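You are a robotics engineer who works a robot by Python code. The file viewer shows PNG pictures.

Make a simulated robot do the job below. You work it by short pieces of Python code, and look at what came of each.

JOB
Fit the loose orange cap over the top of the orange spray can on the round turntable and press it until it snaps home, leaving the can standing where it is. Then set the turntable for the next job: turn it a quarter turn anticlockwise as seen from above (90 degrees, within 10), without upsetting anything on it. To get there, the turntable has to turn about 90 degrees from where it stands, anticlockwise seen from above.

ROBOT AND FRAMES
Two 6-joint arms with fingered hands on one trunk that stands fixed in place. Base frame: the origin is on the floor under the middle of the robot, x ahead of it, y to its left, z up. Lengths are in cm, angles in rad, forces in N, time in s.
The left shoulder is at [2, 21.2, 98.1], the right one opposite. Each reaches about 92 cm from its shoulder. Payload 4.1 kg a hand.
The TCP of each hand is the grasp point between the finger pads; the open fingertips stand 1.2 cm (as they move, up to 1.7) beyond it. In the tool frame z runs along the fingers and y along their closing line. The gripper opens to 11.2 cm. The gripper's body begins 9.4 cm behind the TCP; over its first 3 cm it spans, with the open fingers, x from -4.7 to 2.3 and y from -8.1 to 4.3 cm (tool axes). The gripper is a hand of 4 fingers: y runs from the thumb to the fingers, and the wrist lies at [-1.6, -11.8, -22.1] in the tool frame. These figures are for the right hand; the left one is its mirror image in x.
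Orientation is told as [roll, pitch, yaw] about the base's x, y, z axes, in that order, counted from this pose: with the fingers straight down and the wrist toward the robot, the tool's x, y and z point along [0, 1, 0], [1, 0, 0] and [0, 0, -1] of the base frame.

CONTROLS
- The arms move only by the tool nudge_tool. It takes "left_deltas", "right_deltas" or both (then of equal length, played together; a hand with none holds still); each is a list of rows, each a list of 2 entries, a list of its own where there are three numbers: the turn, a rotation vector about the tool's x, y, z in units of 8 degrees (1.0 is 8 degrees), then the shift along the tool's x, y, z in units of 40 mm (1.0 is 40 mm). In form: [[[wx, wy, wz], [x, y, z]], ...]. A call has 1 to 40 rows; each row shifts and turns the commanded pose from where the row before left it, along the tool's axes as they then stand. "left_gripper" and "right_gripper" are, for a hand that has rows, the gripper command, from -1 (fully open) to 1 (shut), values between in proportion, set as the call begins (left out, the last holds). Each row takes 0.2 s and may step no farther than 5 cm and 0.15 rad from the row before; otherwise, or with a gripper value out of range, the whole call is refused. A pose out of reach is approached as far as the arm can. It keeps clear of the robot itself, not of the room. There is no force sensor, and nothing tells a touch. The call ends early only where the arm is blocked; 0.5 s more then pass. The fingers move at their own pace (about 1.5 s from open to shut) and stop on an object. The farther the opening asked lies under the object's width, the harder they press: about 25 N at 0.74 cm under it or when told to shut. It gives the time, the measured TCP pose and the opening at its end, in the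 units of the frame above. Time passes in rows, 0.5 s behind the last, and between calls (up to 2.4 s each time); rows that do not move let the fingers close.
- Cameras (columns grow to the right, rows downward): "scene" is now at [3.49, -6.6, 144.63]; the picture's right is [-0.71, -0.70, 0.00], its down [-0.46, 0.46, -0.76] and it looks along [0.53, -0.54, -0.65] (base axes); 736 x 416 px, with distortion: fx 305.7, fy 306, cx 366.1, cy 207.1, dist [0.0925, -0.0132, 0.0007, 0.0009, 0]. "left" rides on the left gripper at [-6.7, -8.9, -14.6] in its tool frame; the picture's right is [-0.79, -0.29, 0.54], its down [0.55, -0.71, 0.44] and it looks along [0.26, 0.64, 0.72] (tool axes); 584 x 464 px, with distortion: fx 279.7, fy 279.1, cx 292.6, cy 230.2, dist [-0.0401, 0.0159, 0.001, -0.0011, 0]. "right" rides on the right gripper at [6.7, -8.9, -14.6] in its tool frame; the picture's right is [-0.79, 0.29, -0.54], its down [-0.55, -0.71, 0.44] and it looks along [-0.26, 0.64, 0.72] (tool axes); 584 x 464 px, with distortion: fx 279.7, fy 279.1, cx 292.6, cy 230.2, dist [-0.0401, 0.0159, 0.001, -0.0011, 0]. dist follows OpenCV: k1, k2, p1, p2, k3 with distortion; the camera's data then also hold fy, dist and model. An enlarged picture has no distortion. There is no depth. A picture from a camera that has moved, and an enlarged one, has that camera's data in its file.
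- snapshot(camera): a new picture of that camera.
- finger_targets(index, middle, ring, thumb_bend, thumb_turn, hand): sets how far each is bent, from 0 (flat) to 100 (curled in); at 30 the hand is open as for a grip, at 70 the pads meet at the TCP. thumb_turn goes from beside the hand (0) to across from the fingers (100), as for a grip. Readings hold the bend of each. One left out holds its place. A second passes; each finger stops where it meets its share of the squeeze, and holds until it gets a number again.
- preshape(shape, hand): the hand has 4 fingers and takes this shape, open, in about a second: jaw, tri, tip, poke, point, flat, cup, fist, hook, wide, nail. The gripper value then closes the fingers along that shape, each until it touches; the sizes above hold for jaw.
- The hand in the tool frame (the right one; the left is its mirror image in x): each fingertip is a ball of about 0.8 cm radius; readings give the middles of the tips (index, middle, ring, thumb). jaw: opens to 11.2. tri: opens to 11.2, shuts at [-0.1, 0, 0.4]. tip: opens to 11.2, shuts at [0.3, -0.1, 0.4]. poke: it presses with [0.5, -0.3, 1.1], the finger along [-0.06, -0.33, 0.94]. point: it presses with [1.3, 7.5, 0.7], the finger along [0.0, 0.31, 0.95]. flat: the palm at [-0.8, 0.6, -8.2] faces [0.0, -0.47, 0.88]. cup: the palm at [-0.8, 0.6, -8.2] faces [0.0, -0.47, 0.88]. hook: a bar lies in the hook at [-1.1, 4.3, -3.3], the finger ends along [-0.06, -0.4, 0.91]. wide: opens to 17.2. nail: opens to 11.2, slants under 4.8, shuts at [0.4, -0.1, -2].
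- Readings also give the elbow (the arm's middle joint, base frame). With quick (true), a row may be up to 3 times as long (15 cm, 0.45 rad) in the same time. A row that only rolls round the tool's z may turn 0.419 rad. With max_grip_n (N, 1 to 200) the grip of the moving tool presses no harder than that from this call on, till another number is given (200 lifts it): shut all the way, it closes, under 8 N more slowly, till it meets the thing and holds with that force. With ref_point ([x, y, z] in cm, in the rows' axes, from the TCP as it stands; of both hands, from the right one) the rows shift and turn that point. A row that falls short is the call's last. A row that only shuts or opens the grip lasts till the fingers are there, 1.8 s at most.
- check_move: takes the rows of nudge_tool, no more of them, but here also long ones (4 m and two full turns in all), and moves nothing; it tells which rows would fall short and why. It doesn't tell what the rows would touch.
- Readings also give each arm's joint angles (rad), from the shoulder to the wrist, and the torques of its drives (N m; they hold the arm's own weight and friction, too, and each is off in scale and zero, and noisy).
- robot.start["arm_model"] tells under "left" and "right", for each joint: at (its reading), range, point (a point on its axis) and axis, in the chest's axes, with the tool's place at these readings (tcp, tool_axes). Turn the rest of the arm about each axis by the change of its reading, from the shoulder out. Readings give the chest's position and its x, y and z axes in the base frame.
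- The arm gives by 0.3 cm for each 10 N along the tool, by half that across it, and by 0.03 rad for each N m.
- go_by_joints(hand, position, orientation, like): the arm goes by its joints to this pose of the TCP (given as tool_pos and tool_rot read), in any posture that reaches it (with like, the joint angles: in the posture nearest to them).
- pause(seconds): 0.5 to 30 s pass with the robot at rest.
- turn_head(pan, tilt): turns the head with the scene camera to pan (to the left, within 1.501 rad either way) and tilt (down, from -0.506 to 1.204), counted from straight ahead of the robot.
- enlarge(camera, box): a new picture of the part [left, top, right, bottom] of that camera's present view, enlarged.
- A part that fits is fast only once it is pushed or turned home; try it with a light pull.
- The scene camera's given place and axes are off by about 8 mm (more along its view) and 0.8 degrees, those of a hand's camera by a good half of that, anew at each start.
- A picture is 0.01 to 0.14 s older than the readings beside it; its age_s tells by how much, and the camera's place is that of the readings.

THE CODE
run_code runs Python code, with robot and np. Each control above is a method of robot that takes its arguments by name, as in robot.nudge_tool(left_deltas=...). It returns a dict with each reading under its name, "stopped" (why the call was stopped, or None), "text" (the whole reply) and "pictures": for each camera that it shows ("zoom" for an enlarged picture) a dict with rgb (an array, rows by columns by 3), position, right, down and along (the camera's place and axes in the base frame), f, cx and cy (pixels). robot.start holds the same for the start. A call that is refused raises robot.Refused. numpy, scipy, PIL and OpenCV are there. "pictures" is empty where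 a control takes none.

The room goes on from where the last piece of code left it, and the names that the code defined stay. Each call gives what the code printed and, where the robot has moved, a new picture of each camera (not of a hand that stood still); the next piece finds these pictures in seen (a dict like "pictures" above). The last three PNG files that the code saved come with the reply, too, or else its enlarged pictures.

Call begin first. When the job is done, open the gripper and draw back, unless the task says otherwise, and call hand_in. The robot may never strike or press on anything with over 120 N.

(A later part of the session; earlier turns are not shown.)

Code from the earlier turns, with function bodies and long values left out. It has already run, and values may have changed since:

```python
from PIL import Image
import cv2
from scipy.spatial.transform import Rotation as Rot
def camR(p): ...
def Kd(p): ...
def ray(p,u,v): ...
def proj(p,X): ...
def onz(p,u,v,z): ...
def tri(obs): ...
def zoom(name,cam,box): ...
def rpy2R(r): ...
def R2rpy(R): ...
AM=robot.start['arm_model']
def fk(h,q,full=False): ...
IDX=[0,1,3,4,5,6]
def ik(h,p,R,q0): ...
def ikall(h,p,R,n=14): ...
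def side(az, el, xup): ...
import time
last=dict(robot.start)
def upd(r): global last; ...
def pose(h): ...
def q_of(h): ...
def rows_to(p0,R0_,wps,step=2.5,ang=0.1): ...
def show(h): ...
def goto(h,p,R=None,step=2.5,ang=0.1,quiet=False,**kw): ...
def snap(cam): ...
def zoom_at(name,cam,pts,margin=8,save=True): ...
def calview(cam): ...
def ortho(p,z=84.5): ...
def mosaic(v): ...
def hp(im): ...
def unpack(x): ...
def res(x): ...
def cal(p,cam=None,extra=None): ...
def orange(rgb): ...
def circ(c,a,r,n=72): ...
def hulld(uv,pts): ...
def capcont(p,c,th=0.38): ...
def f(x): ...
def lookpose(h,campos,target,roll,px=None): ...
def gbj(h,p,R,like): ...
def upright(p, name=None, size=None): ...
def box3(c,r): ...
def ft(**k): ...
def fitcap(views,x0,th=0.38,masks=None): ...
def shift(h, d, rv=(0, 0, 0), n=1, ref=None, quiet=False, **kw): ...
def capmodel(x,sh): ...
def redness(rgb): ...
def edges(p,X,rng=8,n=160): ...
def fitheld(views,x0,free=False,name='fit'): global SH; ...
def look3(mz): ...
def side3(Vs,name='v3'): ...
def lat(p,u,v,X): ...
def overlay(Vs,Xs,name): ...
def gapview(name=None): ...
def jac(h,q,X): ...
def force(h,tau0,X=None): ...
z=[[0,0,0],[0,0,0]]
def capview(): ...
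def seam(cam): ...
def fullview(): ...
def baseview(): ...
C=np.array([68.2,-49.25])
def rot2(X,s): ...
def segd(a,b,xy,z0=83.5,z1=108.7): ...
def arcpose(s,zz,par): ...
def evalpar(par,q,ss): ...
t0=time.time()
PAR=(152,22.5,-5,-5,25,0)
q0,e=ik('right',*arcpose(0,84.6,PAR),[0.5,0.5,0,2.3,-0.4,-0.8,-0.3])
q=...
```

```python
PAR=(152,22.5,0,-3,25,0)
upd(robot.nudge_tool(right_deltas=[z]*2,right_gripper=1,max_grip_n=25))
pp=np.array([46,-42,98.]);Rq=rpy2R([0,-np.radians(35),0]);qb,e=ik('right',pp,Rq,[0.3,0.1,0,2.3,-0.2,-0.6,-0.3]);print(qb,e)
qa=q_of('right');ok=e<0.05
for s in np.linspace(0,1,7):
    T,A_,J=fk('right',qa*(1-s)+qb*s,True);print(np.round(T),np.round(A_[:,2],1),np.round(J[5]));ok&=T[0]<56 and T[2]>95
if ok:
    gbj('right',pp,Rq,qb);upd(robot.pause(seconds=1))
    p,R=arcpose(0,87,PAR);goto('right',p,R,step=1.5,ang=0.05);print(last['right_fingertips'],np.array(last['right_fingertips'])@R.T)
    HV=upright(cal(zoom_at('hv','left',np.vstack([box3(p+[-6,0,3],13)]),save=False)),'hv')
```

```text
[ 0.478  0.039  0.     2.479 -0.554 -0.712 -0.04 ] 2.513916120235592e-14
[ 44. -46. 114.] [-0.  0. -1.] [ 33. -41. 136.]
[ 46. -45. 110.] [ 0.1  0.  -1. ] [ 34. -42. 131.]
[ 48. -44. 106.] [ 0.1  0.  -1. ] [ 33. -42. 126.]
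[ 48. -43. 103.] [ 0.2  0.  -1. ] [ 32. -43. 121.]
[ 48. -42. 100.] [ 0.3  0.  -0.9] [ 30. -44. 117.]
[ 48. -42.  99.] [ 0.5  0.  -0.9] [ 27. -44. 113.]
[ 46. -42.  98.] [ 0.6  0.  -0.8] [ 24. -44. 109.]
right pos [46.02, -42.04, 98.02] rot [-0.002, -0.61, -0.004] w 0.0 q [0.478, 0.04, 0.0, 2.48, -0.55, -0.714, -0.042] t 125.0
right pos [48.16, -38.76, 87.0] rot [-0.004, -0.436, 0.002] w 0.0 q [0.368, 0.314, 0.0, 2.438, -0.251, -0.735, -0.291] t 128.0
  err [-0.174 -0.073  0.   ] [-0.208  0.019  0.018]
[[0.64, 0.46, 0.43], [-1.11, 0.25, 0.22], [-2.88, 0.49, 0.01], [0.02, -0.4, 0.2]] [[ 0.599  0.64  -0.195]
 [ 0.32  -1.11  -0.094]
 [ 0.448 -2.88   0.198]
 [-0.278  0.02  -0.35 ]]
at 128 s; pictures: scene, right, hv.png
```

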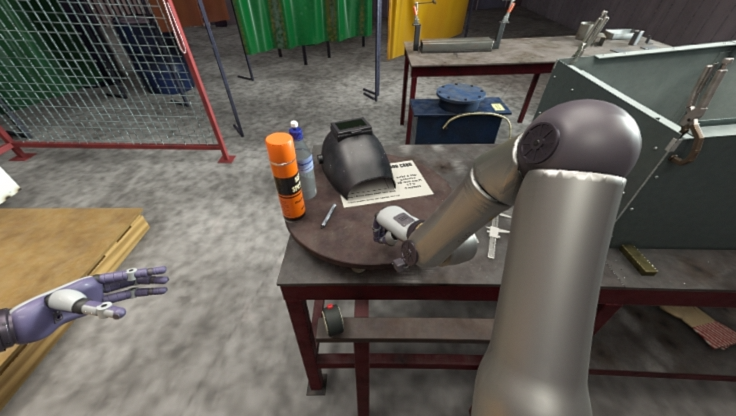

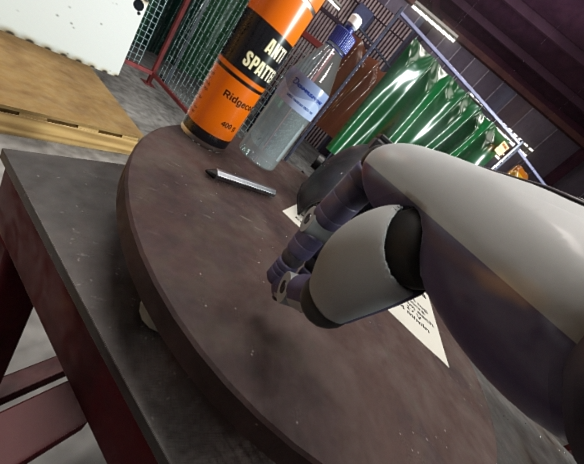

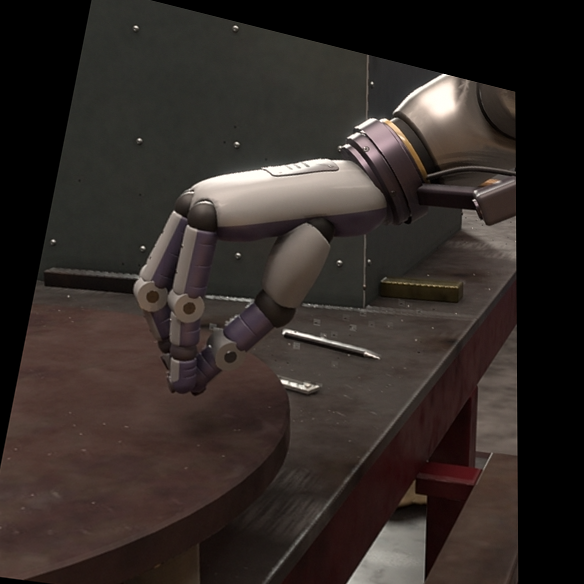

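```python
shift('right',[0.1,0.05,-1.7],n=4);tau0=np.array(last['right_joint torques'])
for i in range(8):
    shift('right',[0,0,-0.2],n=1,quiet=True);F=force('right',tau0);print(last['right_tool_pos'],F)
    if F[2]<-5: break
def arc(s0,s1,n):
    t=np.linspace(0,1,n+1);k=0.2
    v=np.minimum(1,np.minimum((t[1:]+t[:-1])/2,1-(t[1:]+t[:-1])/2)/k+0.1);u=np.r_[0,np.cumsum(v)]/v.sum()
    W=[arcpose(s0+(s1-s0)*a,84.5,PAR) for a in u]
    Rm=pose('right')[1];D=Rm@W[0][1].T   # keep the shifts horizontal with the true attitude
    W=[(p,D@R) for p,R in W]
    rows=rows_to(*W[0],W[1:],5,0.15)
    r=upd(robot.nudge_tool(right_deltas=rows));show('right')
    p=pose('right')[0];print('tip angle',np.degrees(np.arctan2(p[1]-C[1],p[0]-C[0]))%360-PAR[0],'r',np.hypot(*(p[:2]-C)),last['right_joint torques'])
def topview(name='top',cam='scene',z=83.45):
    p=cal(zoom_at('tv',cam,circ([*C,83.5],[0,0,1],28,24),margin=1,save=False))
    n=720;g=12;xs=(np.arange(n)-n/2)/g
    U_,V_=np.meshgrid(xs,xs);G=np.stack([C[0]-V_,C[1]-U_,np.full_like(U_,z)],-1)
    Xc=(G-p['position'])@camR(p).T
    im=cv2.remap(p['rgb'],(Xc[...,0]/Xc[...,2]*p['f']+p['cx']).astype('f4'),(Xc[...,1]/Xc[...,2]*p['f']+p['cy']).astype('f4'),cv2.INTER_CUBIC)
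    if name: Image.fromarray(im).save(name+'.png')
    return im
T0=topview(None)
arc(0,12,14)
T1=topview(None);Image.fromarray(np.hstack([T0,T1])).save('top.png')
U=upright(cal(zoom_at('under','left',np.array([[42,-45,78],[90,-35,78],[68,-22,76],[70,-22,110]]),save=False)),'under')
```

```text
right pos [48.25, -38.62, 85.2] rot [-0.003, -0.439, 0.0] w 0.0 q [0.382, 0.365, 0.0, 2.443, -0.253, -0.791, -0.304] t 129.0
[48.39, -38.75, 85.02] [-0.796  0.621  1.033]
[48.44, -38.7, 84.85] [ 0.304  0.21  -0.286]
[48.38, -38.72, 84.66] [-0.242  0.095  0.511]
[48.53, -38.74, 84.42] [-1.026  0.321  0.991]
[48.39, -38.73, 84.4] [ 0.337  0.764 -2.459]
[48.38, -38.75, 84.36] [ 1.983 -0.215 -6.247]
right pos [46.67, -42.92, 84.3] rot [-0.005, -0.44, -0.006] w 0.0 q [0.545, 0.367, 0.0, 2.438, -0.452, -0.812, -0.232] t 135.4
tip angle 11.616222959162428 r 22.441252193226653 [-0.87, -10.5, 0.32, -2.76, 0.02, -0.11, -0.16]
at 135 s; pictures: scene, right, top.png, under.png
```

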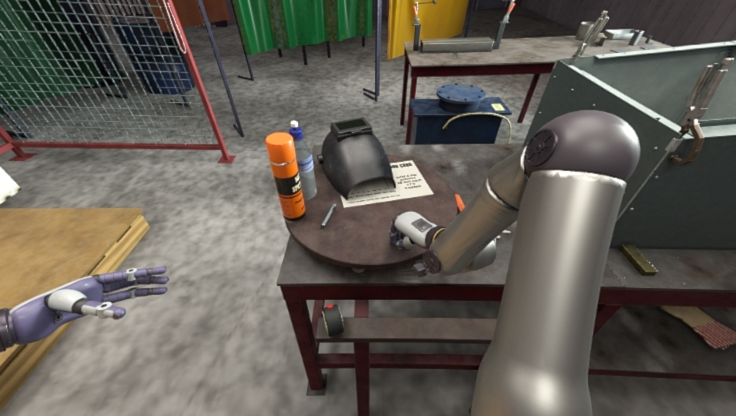

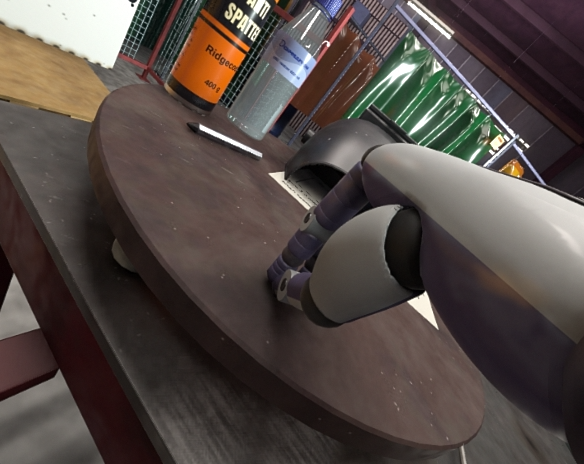

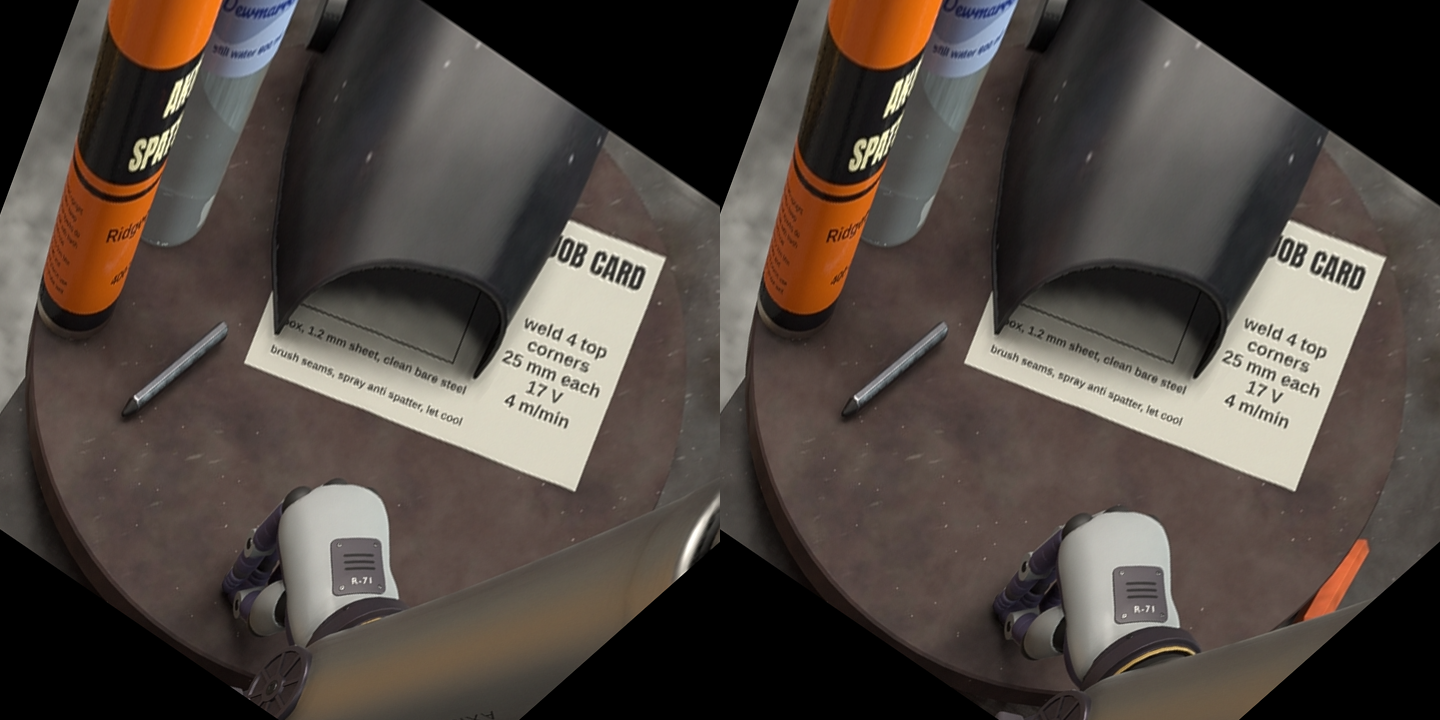

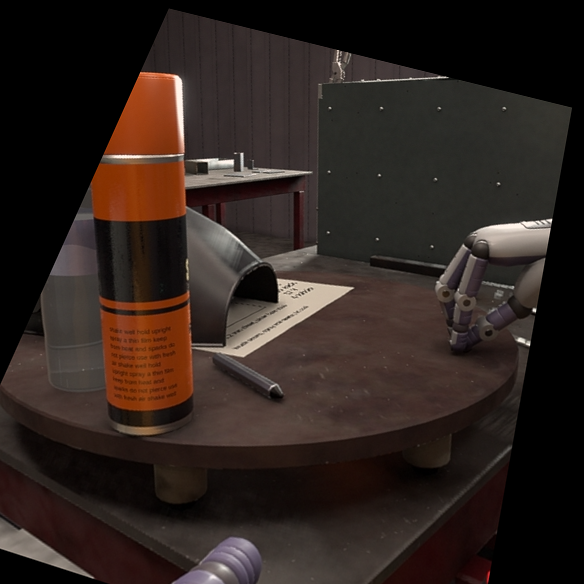

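```python
tl=np.array(last['right_joint torques'])
shift('right',[0,0,1.5],n=3);tau0=np.array(last['right_joint torques'])
last['right_joint torques']=list(tl);print('drag force',force('right',tau0));last['right_joint torques']=list(tau0)
for roll in (-75,-90,-100):
    p,R=lookpose('left',np.array([46,16,81.]),[66,-45,79],roll,(400,170));q,e=ik('left',p,R,q_of('left'));print(roll,p,np.round(q,2),round(e,2),np.round(fk('left',q,True)[2][3:]).tolist())
```

```text
right pos [46.5, -43.01, 85.52] rot [-0.004, -0.439, -0.009] w 0.0 q [0.536, 0.328, 0.0, 2.435, -0.457, -0.77, -0.211] t 136.4
drag force [ 0.791 -3.204 -7.932]
-75 [45.917 -0.212 72.458] [ 0.25  1.31  0.    1.52  1.41  1.09 -1.  ] 0.0 [[38.0, 32.0, 100.0], [44.0, 31.0, 93.0], [43.0, 25.0, 74.0], [45.0, 18.0, 73.0]]
-90 [44.116 -0.854 74.059] [ 0.25  1.3   0.    1.6   1.42  1.11 -0.8 ] 0.0 [[38.0, 32.0, 101.0], [43.0, 31.0, 93.0], [41.0, 24.0, 74.0], [43.0, 17.0, 73.0]]
-100 [43.165 -1.209 75.379] [ 0.25  1.29  0.    1.65  1.43  1.13 -0.67] 0.0 [[38.0, 32.0, 101.0], [43.0, 30.0, 93.0], [40.0, 24.0, 74.0], [42.0, 17.0, 74.0]]
at 136 s; pictures: scene, right
```

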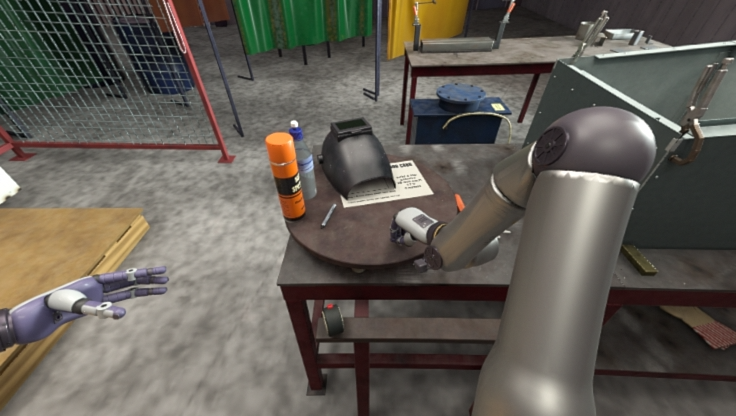

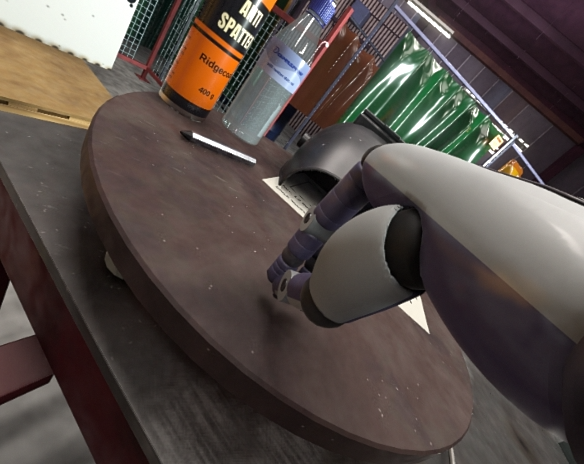

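```python
p,R=lookpose('left',np.array([46,20,80.5]),[66,-45,79],-90,(400,170));print(p)
goto('left',p,R,step=2)
U=upright(cal(zoom_at('under','left',np.array([[42,-55,78],[94,-42,78],[68,-22,73],[68,-22,88]]),save=False)),'under')
U1=upright(cal(zoom_at('u1','left',np.array([[42,-55,75],[68,-49,75],[68,-49,86],[42,-55,86]]),save=False)),'u1')
U2=upright(cal(zoom_at('u2','left',np.array([[94,-42,75],[68,-49,75],[68,-49,86],[94,-42,86]]),save=False)),'u2')
```

```text
[43.826  3.123 73.7  ]
left pos [43.75, 3.08, 73.65] rot [-1.844, 0.54, -0.509] w 11.17 q [0.325, 1.292, 0.0, 1.567, 1.307, 1.155, -0.744] t 139.4
  err [-0.076 -0.043 -0.05 ] [-0.226  0.351 -0.255]
at 139 s; pictures: scene, left, under.png, u1.png, u2.png
```

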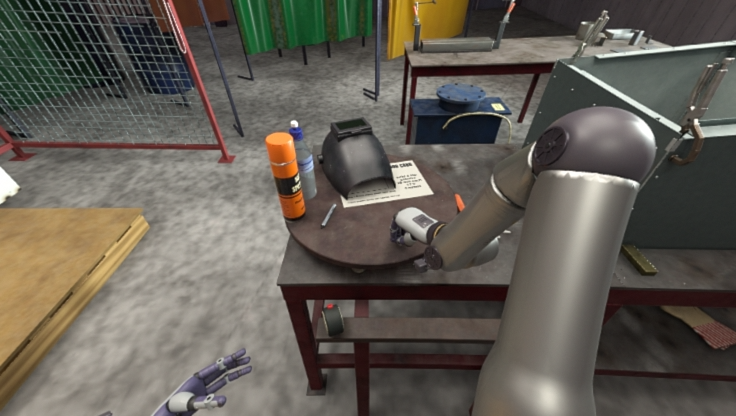

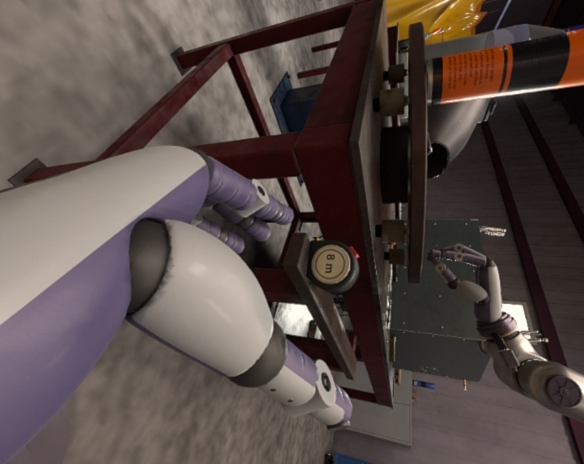

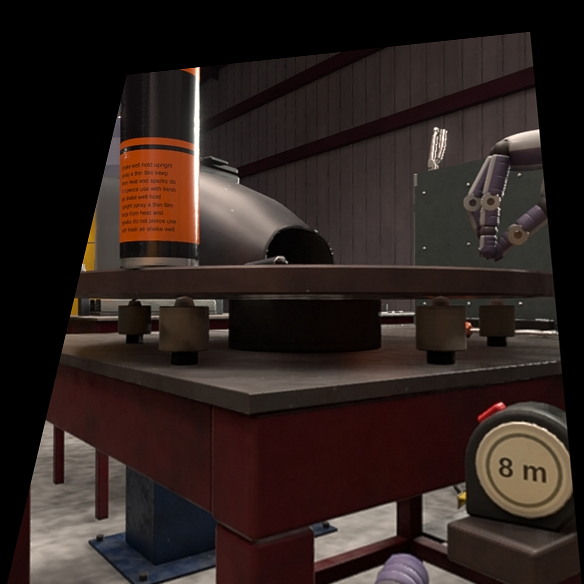

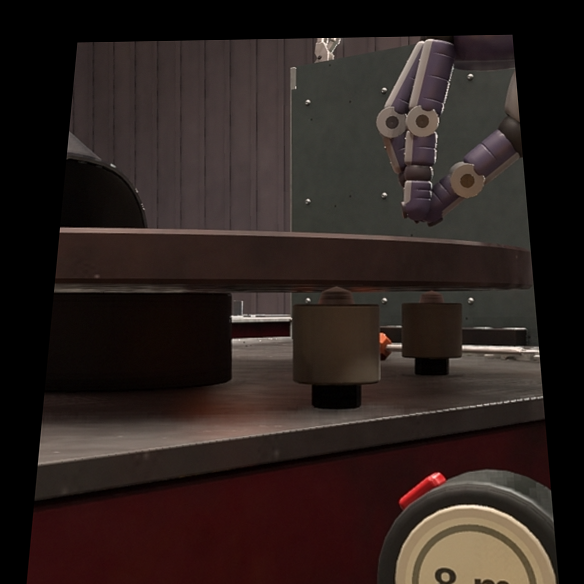

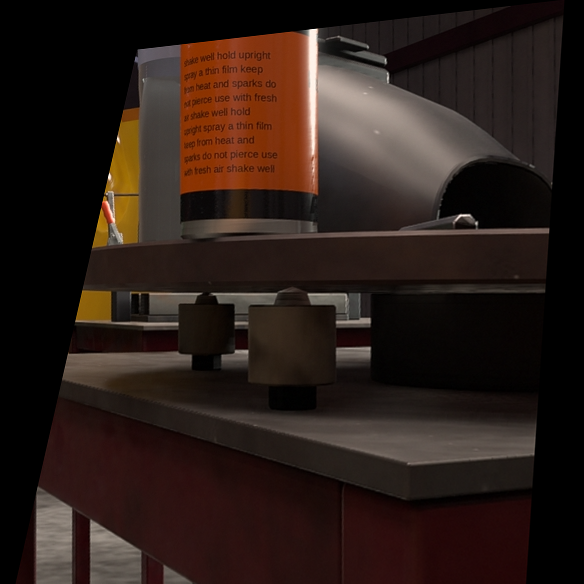

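```python
p,R=arcpose(-3,85.4,PAR);goto('right',p,R,step=1.5)
tau0=np.array(last['right_joint torques'])
shift('right',[0,0,-0.8],n=3,quiet=True)
for i in range(8):
    shift('right',[0,0,-0.2],n=1,quiet=True);F=force('right',tau0);print(last['right_tool_pos'],F)
    if F[2]<-15: break
T0=topview(None)
arc(-3,5,12);print(force('right',tau0),last['right_fingertips'])
T1=topview(None);Image.fromarray(np.hstack([T0,T1])).save('top.png')
p=pose('right')[0];U1=upright(cal(zoom_at('u1','left',box3(p+[0,0,1],4),margin=2,save=False)),'u1')
```

```text
right pos [49.0, -37.62, 85.33] rot [0.003, -0.431, -0.001] w 0.0 q [0.344, 0.37, 0.0, 2.431, -0.208, -0.775, -0.314] t 140.6
  err [ 0.086  0.042 -0.07 ] [ 0.156  0.306 -0.085]
[49.07, -37.57, 84.44] [-0.615 -0.082  0.52 ]
[49.0, -37.81, 84.37] [-1.034  0.092  0.682]
[49.04, -37.79, 84.33] [ 0.862 -0.493 -4.119]
[49.08, -37.6, 84.25] [ 3.12  -0.011 -8.796]
[49.07, -37.62, 84.22] [  3.397  -0.697 -11.029]
[48.98, -37.78, 84.22] [  4.995  -1.263 -15.346]
right pos [47.75, -40.36, 84.07] rot [0.004, -0.44, 0.003] w 0.0 q [0.464, 0.391, 0.0, 2.442, -0.358, -0.824, -0.269] t 147.1
tip angle 4.504507857143551 r 22.29875781293658 [0.57, -9.19, 0.1, -1.32, 0.69, 1.1, -0.32]
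[ -1.701  -4.766 -12.383] [[0.71, 0.47, 0.51], [-1.11, 0.25, 0.22], [-2.88, 0.49, 0.01], [0.03, 0.02, -0.02]]
at 147 s; pictures: scene, right, top.png, u1.png
```

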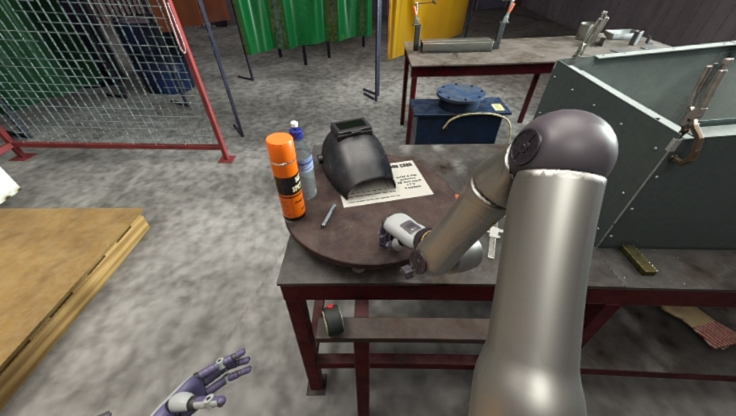

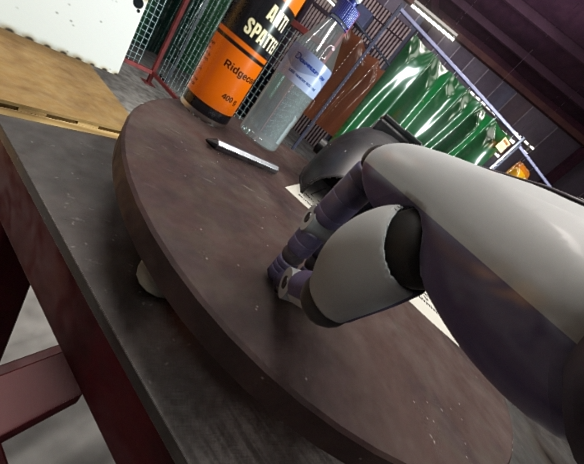

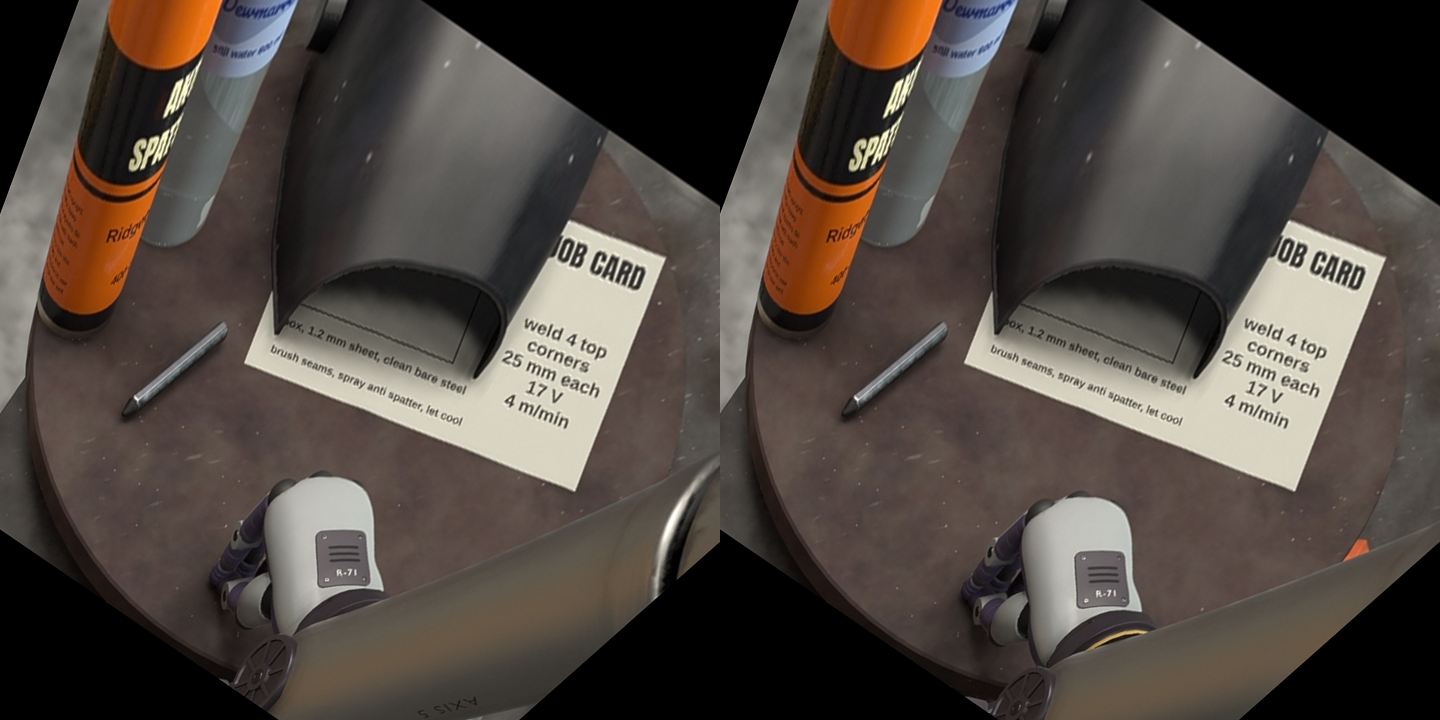

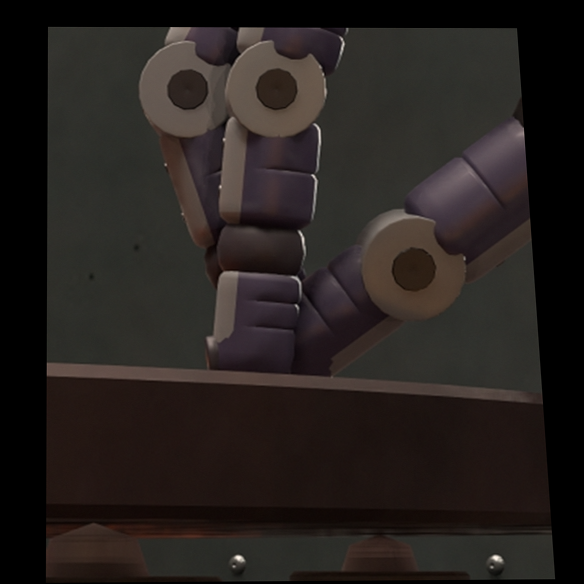

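```python
shift('right',[0.1,0.3,2.2],n=4)
ft(index=68,middle=68,ring=68,thumb_bend=52);upd(robot.pause(seconds=1.5))
PAR=(152,23.5,0,-3,30,3)
print(evalpar(PAR,q_of('right'),range(-3,101,20)))
p,R=arcpose(-3,86,PAR);goto('right',p,R,step=1.5,ang=0.05)
print(last['right_fingertips'],np.array(last['right_fingertips'])@R.T)
p=pose('right')[0];U1=upright(cal(zoom_at('u1','left',box3(p+[0,0,1],6),margin=2,save=False)),'u1')
```

```text
right pos [47.81, -40.3, 85.71] rot [0.004, -0.433, -0.001] w 0.0 q [0.436, 0.339, 0.0, 2.433, -0.337, -0.756, -0.258] t 148.2
[68.0, 68.0, 68.0, 58.0, 100.0] [[0.76, 1.07, 0.48], [-1.16, 1.1, 0.37], [-2.91, 1.09, 0.0], [-0.39, -3.59, 0.28]] 3.29 149.5
(array([[ 0.428,  0.421,  0.   ,  2.518, -0.363, -0.989, -0.253],
       [ 0.698,  0.376,  0.   ,  2.467, -0.686, -0.943, -0.127],
       [ 0.886,  0.412,  0.   ,  2.271, -0.975, -0.887,  0.077],
       [ 0.964,  0.515,  0.   ,  1.978, -1.19 , -0.832,  0.32 ],
       [ 0.968,  0.669,  0.   ,  1.612, -1.376, -0.77 ,  0.598],
       [ 0.933,  0.884,  0.   ,  1.139, -1.626, -0.715,  0.973]]), np.float64(17.168838027023423))
right pos [47.92, -37.42, 86.15] rot [0.042, -0.524, 0.009] w 3.29 q [0.415, 0.374, 0.0, 2.513, -0.36, -0.939, -0.244] t 152.2
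  err [-0.137 -0.273  0.15 ] [-0.514 -0.026  0.119]
[[0.76, 1.07, 0.48], [-1.16, 1.1, 0.37], [-2.91, 1.09, 0.0], [-0.91, -3.53, 0.19]] [[ 1.145  0.786  0.154]
 [ 1.17  -1.137  0.177]
 [ 1.025 -2.904  0.413]
 [-2.937 -0.904 -1.971]]
at 152 s; pictures: scene, right, u1.png
```

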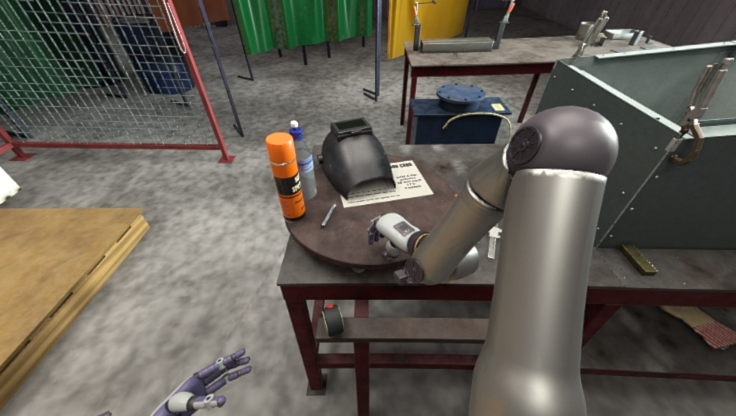

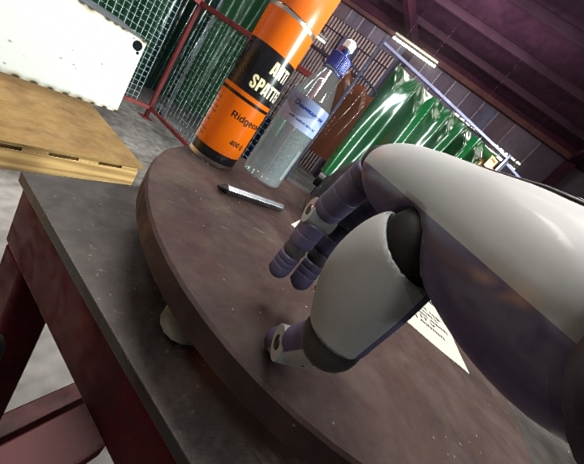

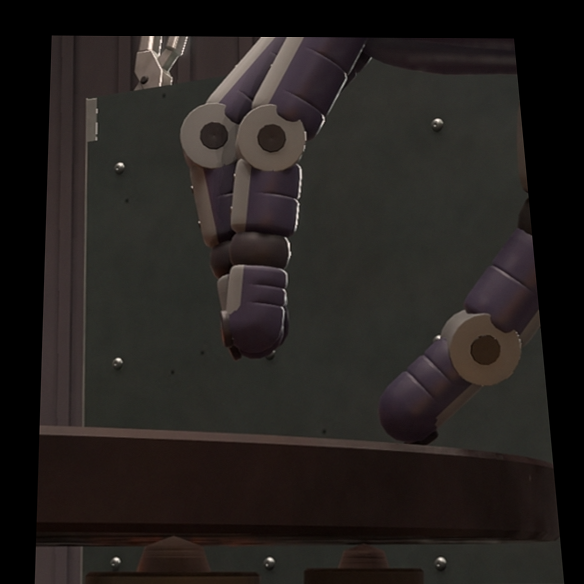

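```python
shift('right',[0,0,4.5],n=4)
ft(thumb_turn=10,thumb_bend=25,index=64,middle=64,ring=64);upd(robot.pause(seconds=2))
p,R=pose('right');print(last['right_bend'],last['right_fingertips'],np.array(last['right_fingertips'])@R.T)
U1=upright(cal(zoom_at('u1','left',box3(p+[-4,0,0],10),margin=2,save=False)),'u1')
```

```text
right pos [47.98, -37.16, 90.25] rot [0.047, -0.527, 0.007] w 3.7 q [0.37, 0.25, 0.0, 2.503, -0.351, -0.81, -0.192] t 153.3
[64.0, 64.0, 64.0, 34.0, 79.0] [[0.67, 1.63, 0.5], [-1.14, 1.58, 0.4], [-3.06, 1.7, -0.05], [3.43, -7.13, -0.28]] 7.61 154.6
[64.0, 64.0, 64.0, 28.0, 28.0] [[0.67, 1.63, 0.5], [-1.14, 1.58, 0.4], [-3.06, 1.7, -0.05], [10.52, -5.15, -5.22]] [[ 1.639  0.704  0.415]
 [ 1.601 -1.109  0.403]
 [ 1.538 -3.048  0.774]
 [-7.394 10.212  2.344]]
at 157 s; pictures: scene, right, u1.png
```

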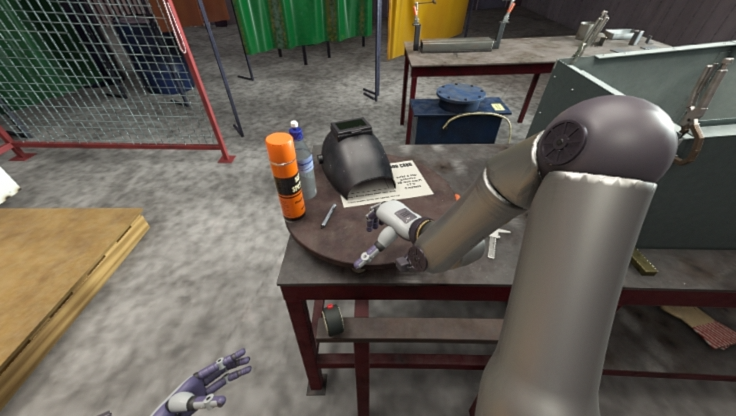

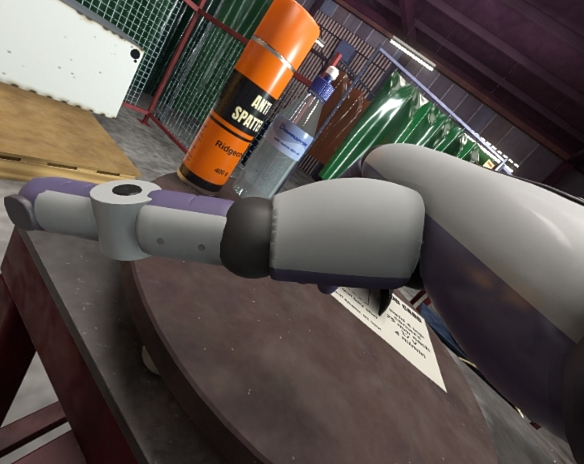

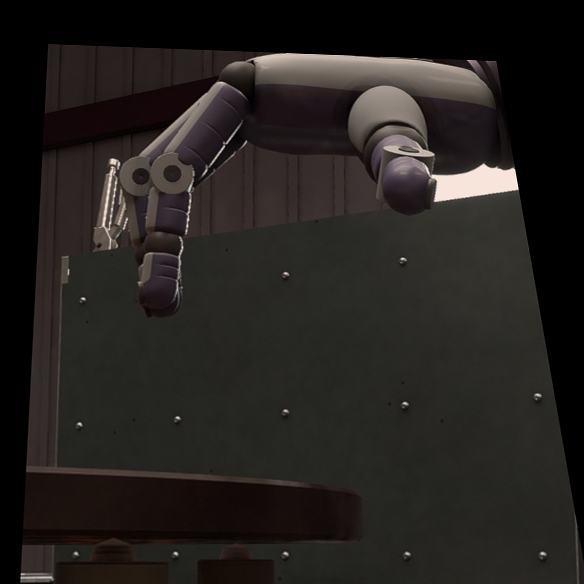

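```python
ft(thumb_turn=0,thumb_bend=50,index=42,middle=42,ring=42);upd(robot.pause(seconds=2.5))
p,R=pose('right');tips=np.array(last['right_fingertips']);print(last['right_bend'],tips,tips@R.T)
TIP=tips[:2].mean(0)+[-0.5,0,0]
def arcpose(s,zz,par):
    th0,rr,a0,a1,tl,ro=par;th=np.radians(th0+s);az=a0+s*(a1-a0)/90
    R=Rot.from_euler('z',az,degrees=True).as_matrix()@Rot.from_euler('x',ro,degrees=True).as_matrix()@rpy2R([0,-np.radians(tl),0])
    return np.array([C[0]+rr*np.cos(th),C[1]+rr*np.sin(th),zz])-R@TIP,R
for par in ((152,24,15,0,28,2),(152,24,25,5,28,2),(152,24,20,5,25,2)):
    o=evalpar(par,q_of('right'),range(-3,101,20));print(par,None if o is None else (np.round(o[0],2),o[1]))
U1=upright(cal(zoom_at('u1','left',box3(p+[-2,0,0],10),margin=2,save=False)),'u1')
```

```text
[42.0, 42.0, 42.0, 32.0, 14.0] [[0.97, 4.73, 0.38], [-1.09, 4.72, 0.33], [-3.35, 4.81, 0.03], [11.65, -3.11, -7.67]] 13.82 157.9
[42.0, 42.0, 42.0, 42.0, 8.0] [[ 0.97  4.73  0.38]
 [-1.14  4.72  0.54]
 [-3.35  4.81  0.03]
 [10.93 -0.32 -8.51]] [[ 4.249  1.017  2.09 ]
 [ 4.386 -1.083  1.861]
 [ 4.275 -3.315  2.257]
 [-4.884 10.484  7.63 ]]
(152, 24, 15, 0, 28, 2) (array([[ 0.68,  0.4 ,  0.  ,  2.56, -0.88, -0.94, -0.18],
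       [ 0.93,  0.37,  0.  ,  2.47, -1.15, -0.94, -0.05],
       [ 1.07,  0.42,  0.  ,  2.27, -1.33, -0.94,  0.15],
       [ 1.1 ,  0.52,  0.  ,  1.99, -1.43, -0.91,  0.35],
       [ 1.06,  0.65,  0.  ,  1.68, -1.49, -0.84,  0.57],
       [ 0.99,  0.81,  0.  ,  1.32, -1.57, -0.74,  0.82]]), np.float64(17.315077932344884))
(152, 24, 25, 5, 28, 2) (array([[ 0.8 ,  0.42,  0.  ,  2.44, -1.27, -0.89, -0.01],
       [ 1.01,  0.41,  0.  ,  2.35, -1.47, -0.94,  0.11],
       [ 1.12,  0.46,  0.  ,  2.14, -1.59, -0.97,  0.28],
       [ 1.14,  0.56,  0.  ,  1.86, -1.64, -0.97,  0.48],
       [ 1.1 ,  0.7 ,  0.  ,  1.55, -1.67, -0.92,  0.7 ],
       [ 1.02,  0.87,  0.  ,  1.18, -1.74, -0.83,  0.96]]), np.float64(18.94008105493772))
(152, 24, 20, 5, 25, 2) (array([[ 0.72,  0.37,  0.  ,  2.49, -1.07, -0.83, -0.06],
       [ 0.95,  0.36,  0.  ,  2.4 , -1.33, -0.87,  0.08],
       [ 1.09,  0.42,  0.  ,  2.18, -1.52, -0.9 ,  0.28],
       [ 1.12,  0.53,  0.  ,  1.89, -1.63, -0.9 ,  0.5 ],
       [ 1.08,  0.68,  0.  ,  1.55, -1.72, -0.86,  0.75],
       [ 1.02,  0.87,  0.  ,  1.13, -1.85, -0.82,  1.06]]), np.float64(19.007384007264676))
at 160 s; pictures: scene, right, u1.png
```

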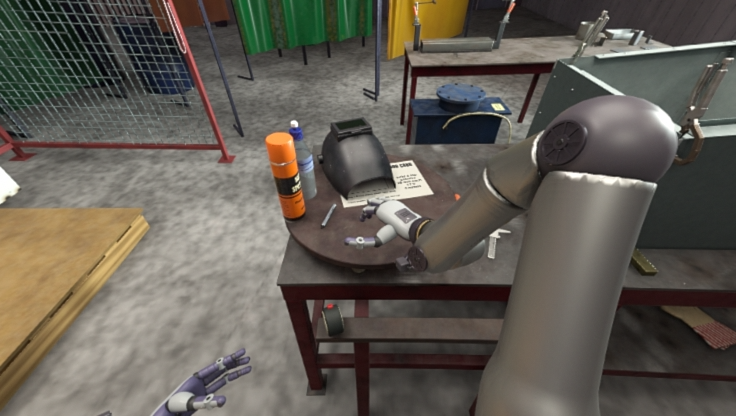

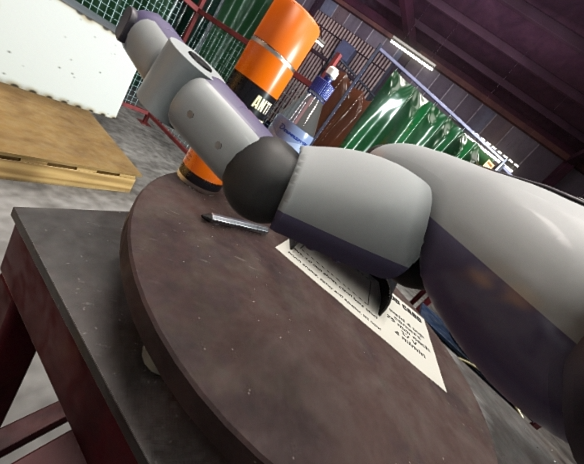

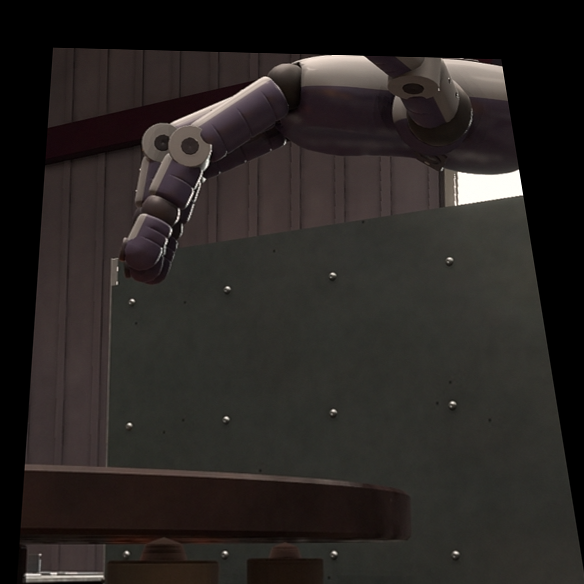

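```python
PAR=(152,23.5,25,5,28,2)
p,R=arcpose(-3,90,PAR);goto('right',p,R,step=1.5,ang=0.06)
p,R=arcpose(-3,85.0,PAR);goto('right',p,R,step=1,ang=0.06)
def tipw():
    p,R=pose('right');return p+R@(np.array(last['right_fingertips'])[:2].mean(0)+[-0.5,0,0])
tau0=np.array(last['right_joint torques']);print(tipw(),last['right_fingertips'])
shift('right',[0,0,-0.5],n=2,quiet=True)
for i in range(9):
    shift('right',[0,0,-0.25],n=1,quiet=True);F=force('right',tau0,tipw());print(tipw(),F,last['right_bend'])
    if F[2]<-14: break
def arc(s0,s1,n,dz=0):
    t=np.linspace(0,1,n+1);k=0.2
    v=np.minimum(1,np.minimum((t[1:]+t[:-1])/2,1-(t[1:]+t[:-1])/2)/k+0.1);u=np.r_[0,np.cumsum(v)]/v.sum()
    W=[arcpose(s0+(s1-s0)*a,84.5+dz*a,PAR) for a in u]
    r=upd(robot.nudge_tool(right_deltas=rows_to(*W[0],W[1:],5,0.15)));show('right')
    p=tipw();print('tip angle',np.degrees(np.arctan2(p[1]-C[1],p[0]-C[0]))%360-PAR[0],'r',np.hypot(*(p[:2]-C)),'z',p[2],last['right_joint torques'],last['right_fingertips'])
T0=topview(None)
arc(-3,5,12);print(force('right',tau0,tipw()))
T1=topview(None);Image.fromarray(np.hstack([T0,T1])).save('top.png')
U1=upright(cal(zoom_at('u1','left',box3(tipw()+[-3,0,2],8),margin=2,save=False)),'u1')
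```

```text
right pos [43.76, -38.26, 88.12] rot [0.04, -0.489, 0.429] w 12.83 q [0.77, 0.284, 0.0, 2.421, -1.363, -0.848, 0.178] t 162.4
  err [-0.061  0.203 -0.089] [ 0.037 -0.023 -0.011]
right pos [43.85, -38.64, 83.16] rot [0.04, -0.49, 0.426] w 12.81 q [0.794, 0.414, 0.0, 2.419, -1.285, -0.888, 0.019] t 163.9
  err [ 0.029 -0.177 -0.049] [ 0.06  -0.075 -0.183]
[ 48.087 -37.339  84.958] [[0.97, 4.73, 0.38], [-1.14, 4.72, 0.54], [-3.35, 4.81, 0.03], [11.13, -0.13, -8.52]]
[ 48.077 -37.149  84.208] [-1.034  0.191  0.957] [42.0, 42.0, 42.0, 42.0, 6.0]
[ 48.217 -37.129  83.898] [-0.529 -0.261  0.682] [42.0, 42.0, 42.0, 41.0, 8.0]
[ 48.157 -37.279  83.618] [ 0.939  0.33  -0.823] [42.0, 42.0, 42.0, 42.0, 8.0]
[ 48.122 -37.273  83.691] [-1.962 -0.17  -1.1  ] [42.0, 42.0, 42.0, 41.0, 7.0]
[ 48.171 -37.151  83.497] [-0.134  0.45  -5.068] [42.0, 42.0, 42.0, 42.0, 6.0]
[ 48.136 -37.168  83.461] [-5.063 -2.507 -8.8  ] [42.0, 41.0, 42.0, 42.0, 7.0]
[ 47.898 -37.333  83.67 ] [ -2.932  -2.439 -11.81 ] [41.0, 41.0, 42.0, 41.0, 7.0]
[ 47.913 -37.285  83.614] [ -1.18   -1.315 -15.23 ] [40.0, 40.0, 42.0, 41.0, 7.0]
right pos [42.23, -41.16, 81.41] rot [0.038, -0.522, 0.413] w 12.94 q [0.908, 0.468, 0.0, 2.391, -1.36, -0.962, -0.01] t 173.3
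tip angle 3.9545764548480236 r 23.460833155873658 z 83.47632960573013 [1.39, -10.69, 0.18, -2.38, 1.41, 2.86, -0.25] [[1.12, 4.91, 0.48], [-1.12, 5.39, 0.64], [-3.29, 4.67, 0.02], [11.15, -0.29, -8.54]]
[ -5.683  -7.28  -13.389]
at 173 s; pictures: scene, right, top.png, u1.png
```

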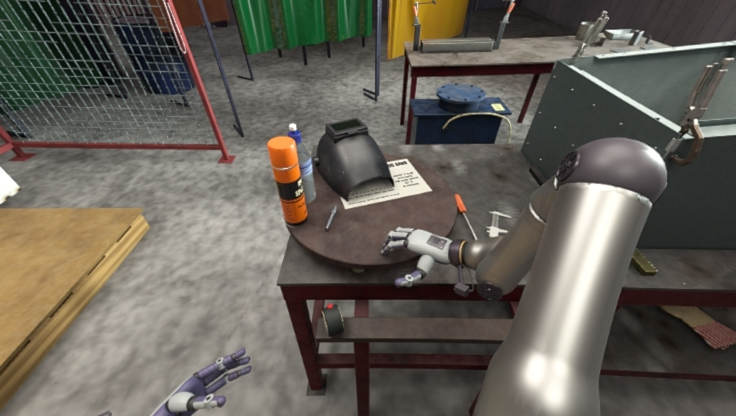

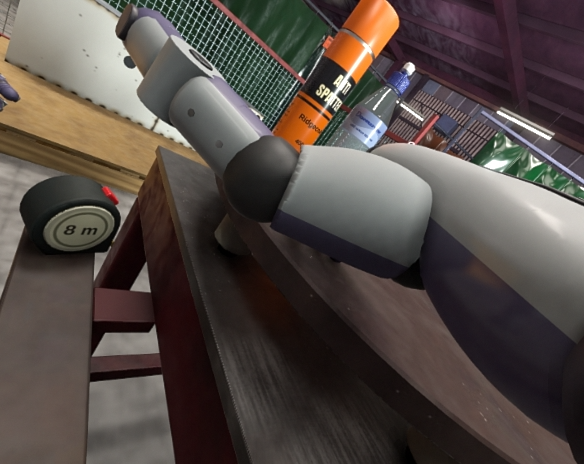

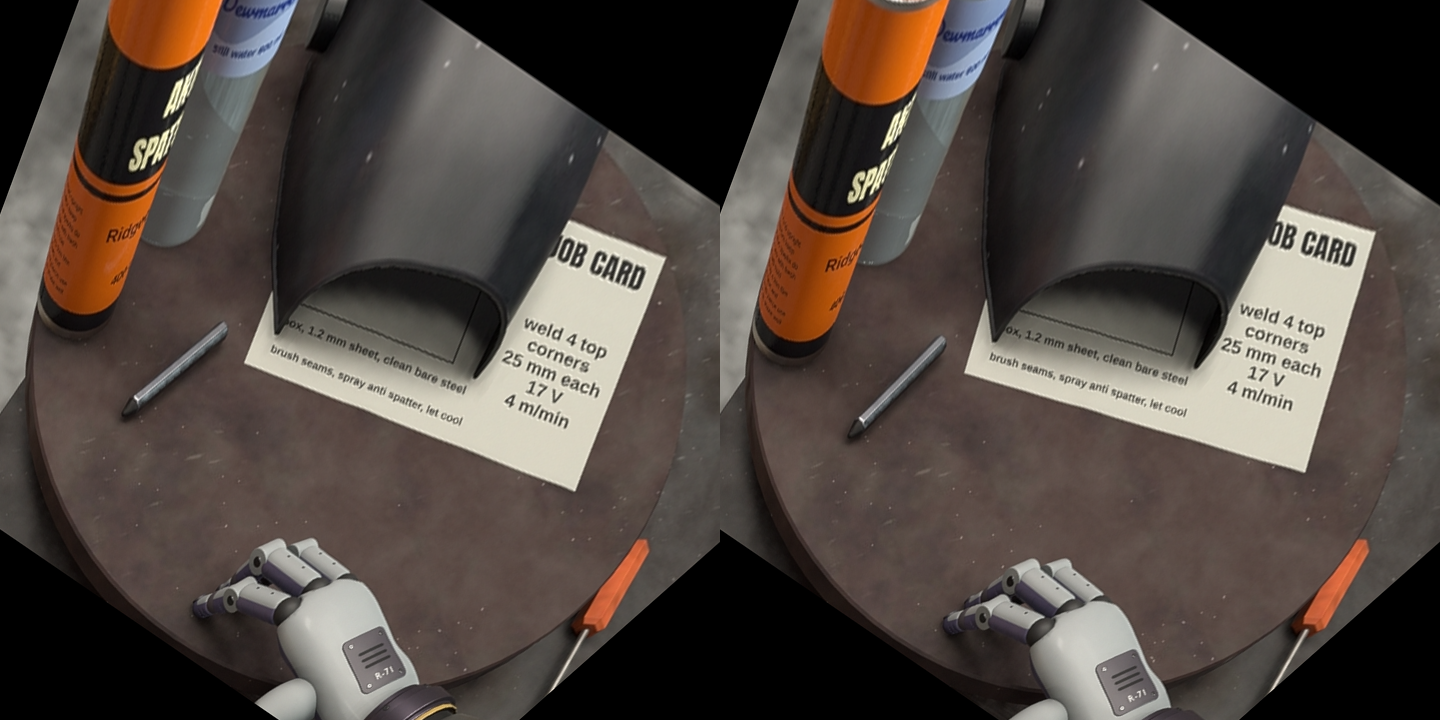

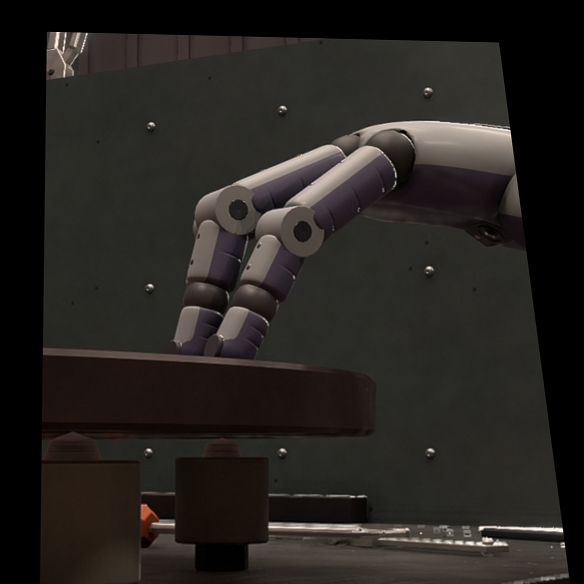

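```python
Tref=T0.copy()
def cardm(T):
    f=T.astype('f4');return cv2.GaussianBlur((f.min(2)>150).astype('f4'),(0,0),1)
m0=cardm(Tref);U_,V_=np.meshgrid(np.arange(720),np.arange(720))
keep=np.zeros((720,720),'u1');cv2.fillPoly(keep,[np.int32([(225,375),(590,515),(690,245),(575,205),(490,390),(270,335)])],1)
def angle(T):
    m=cardm(T);best=[]
    for a in np.arange(-5,110,0.25):
        w=cv2.warpAffine(m,cv2.getRotationMatrix2D((360,360),-a,1),(720,720));k=keep>0
        best.append((np.corrcoef(w[k],m0[k])[0,1] if w[k].std()>0 else 0,a))
    return max(best)
print(angle(T1))
shift('right',[0,0,-0.25],n=2,quiet=True)
arc(5,27,26)
T1=topview('top');print(angle(T1))
U1=upright(cal(zoom_at('u1','left',box3(tipw()+[-3,0,2],8),margin=2,save=False)),'u1')
```

```text
(np.float64(0.9827115518098778), np.float64(5.0))
right pos [40.53, -49.61, 81.31] rot [0.028, -0.528, 0.327] w 13.04 q [1.08, 0.489, 0.0, 2.239, -1.513, -1.002, 0.126] t 179.9
tip angle 25.91932662592643 r 22.749137774025847 z 83.51957899872387 [0.79, -10.35, 0.12, -2.23, 1.02, 3.55, -0.08] [[1.08, 5.11, 0.53], [-1.04, 5.85, 0.72], [-3.29, 4.69, 0.1], [11.15, -0.3, -8.47]]
(np.float64(0.8344100385340221), np.float64(24.0))
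at 180 s; pictures: scene, right, top.png, u1.png
```

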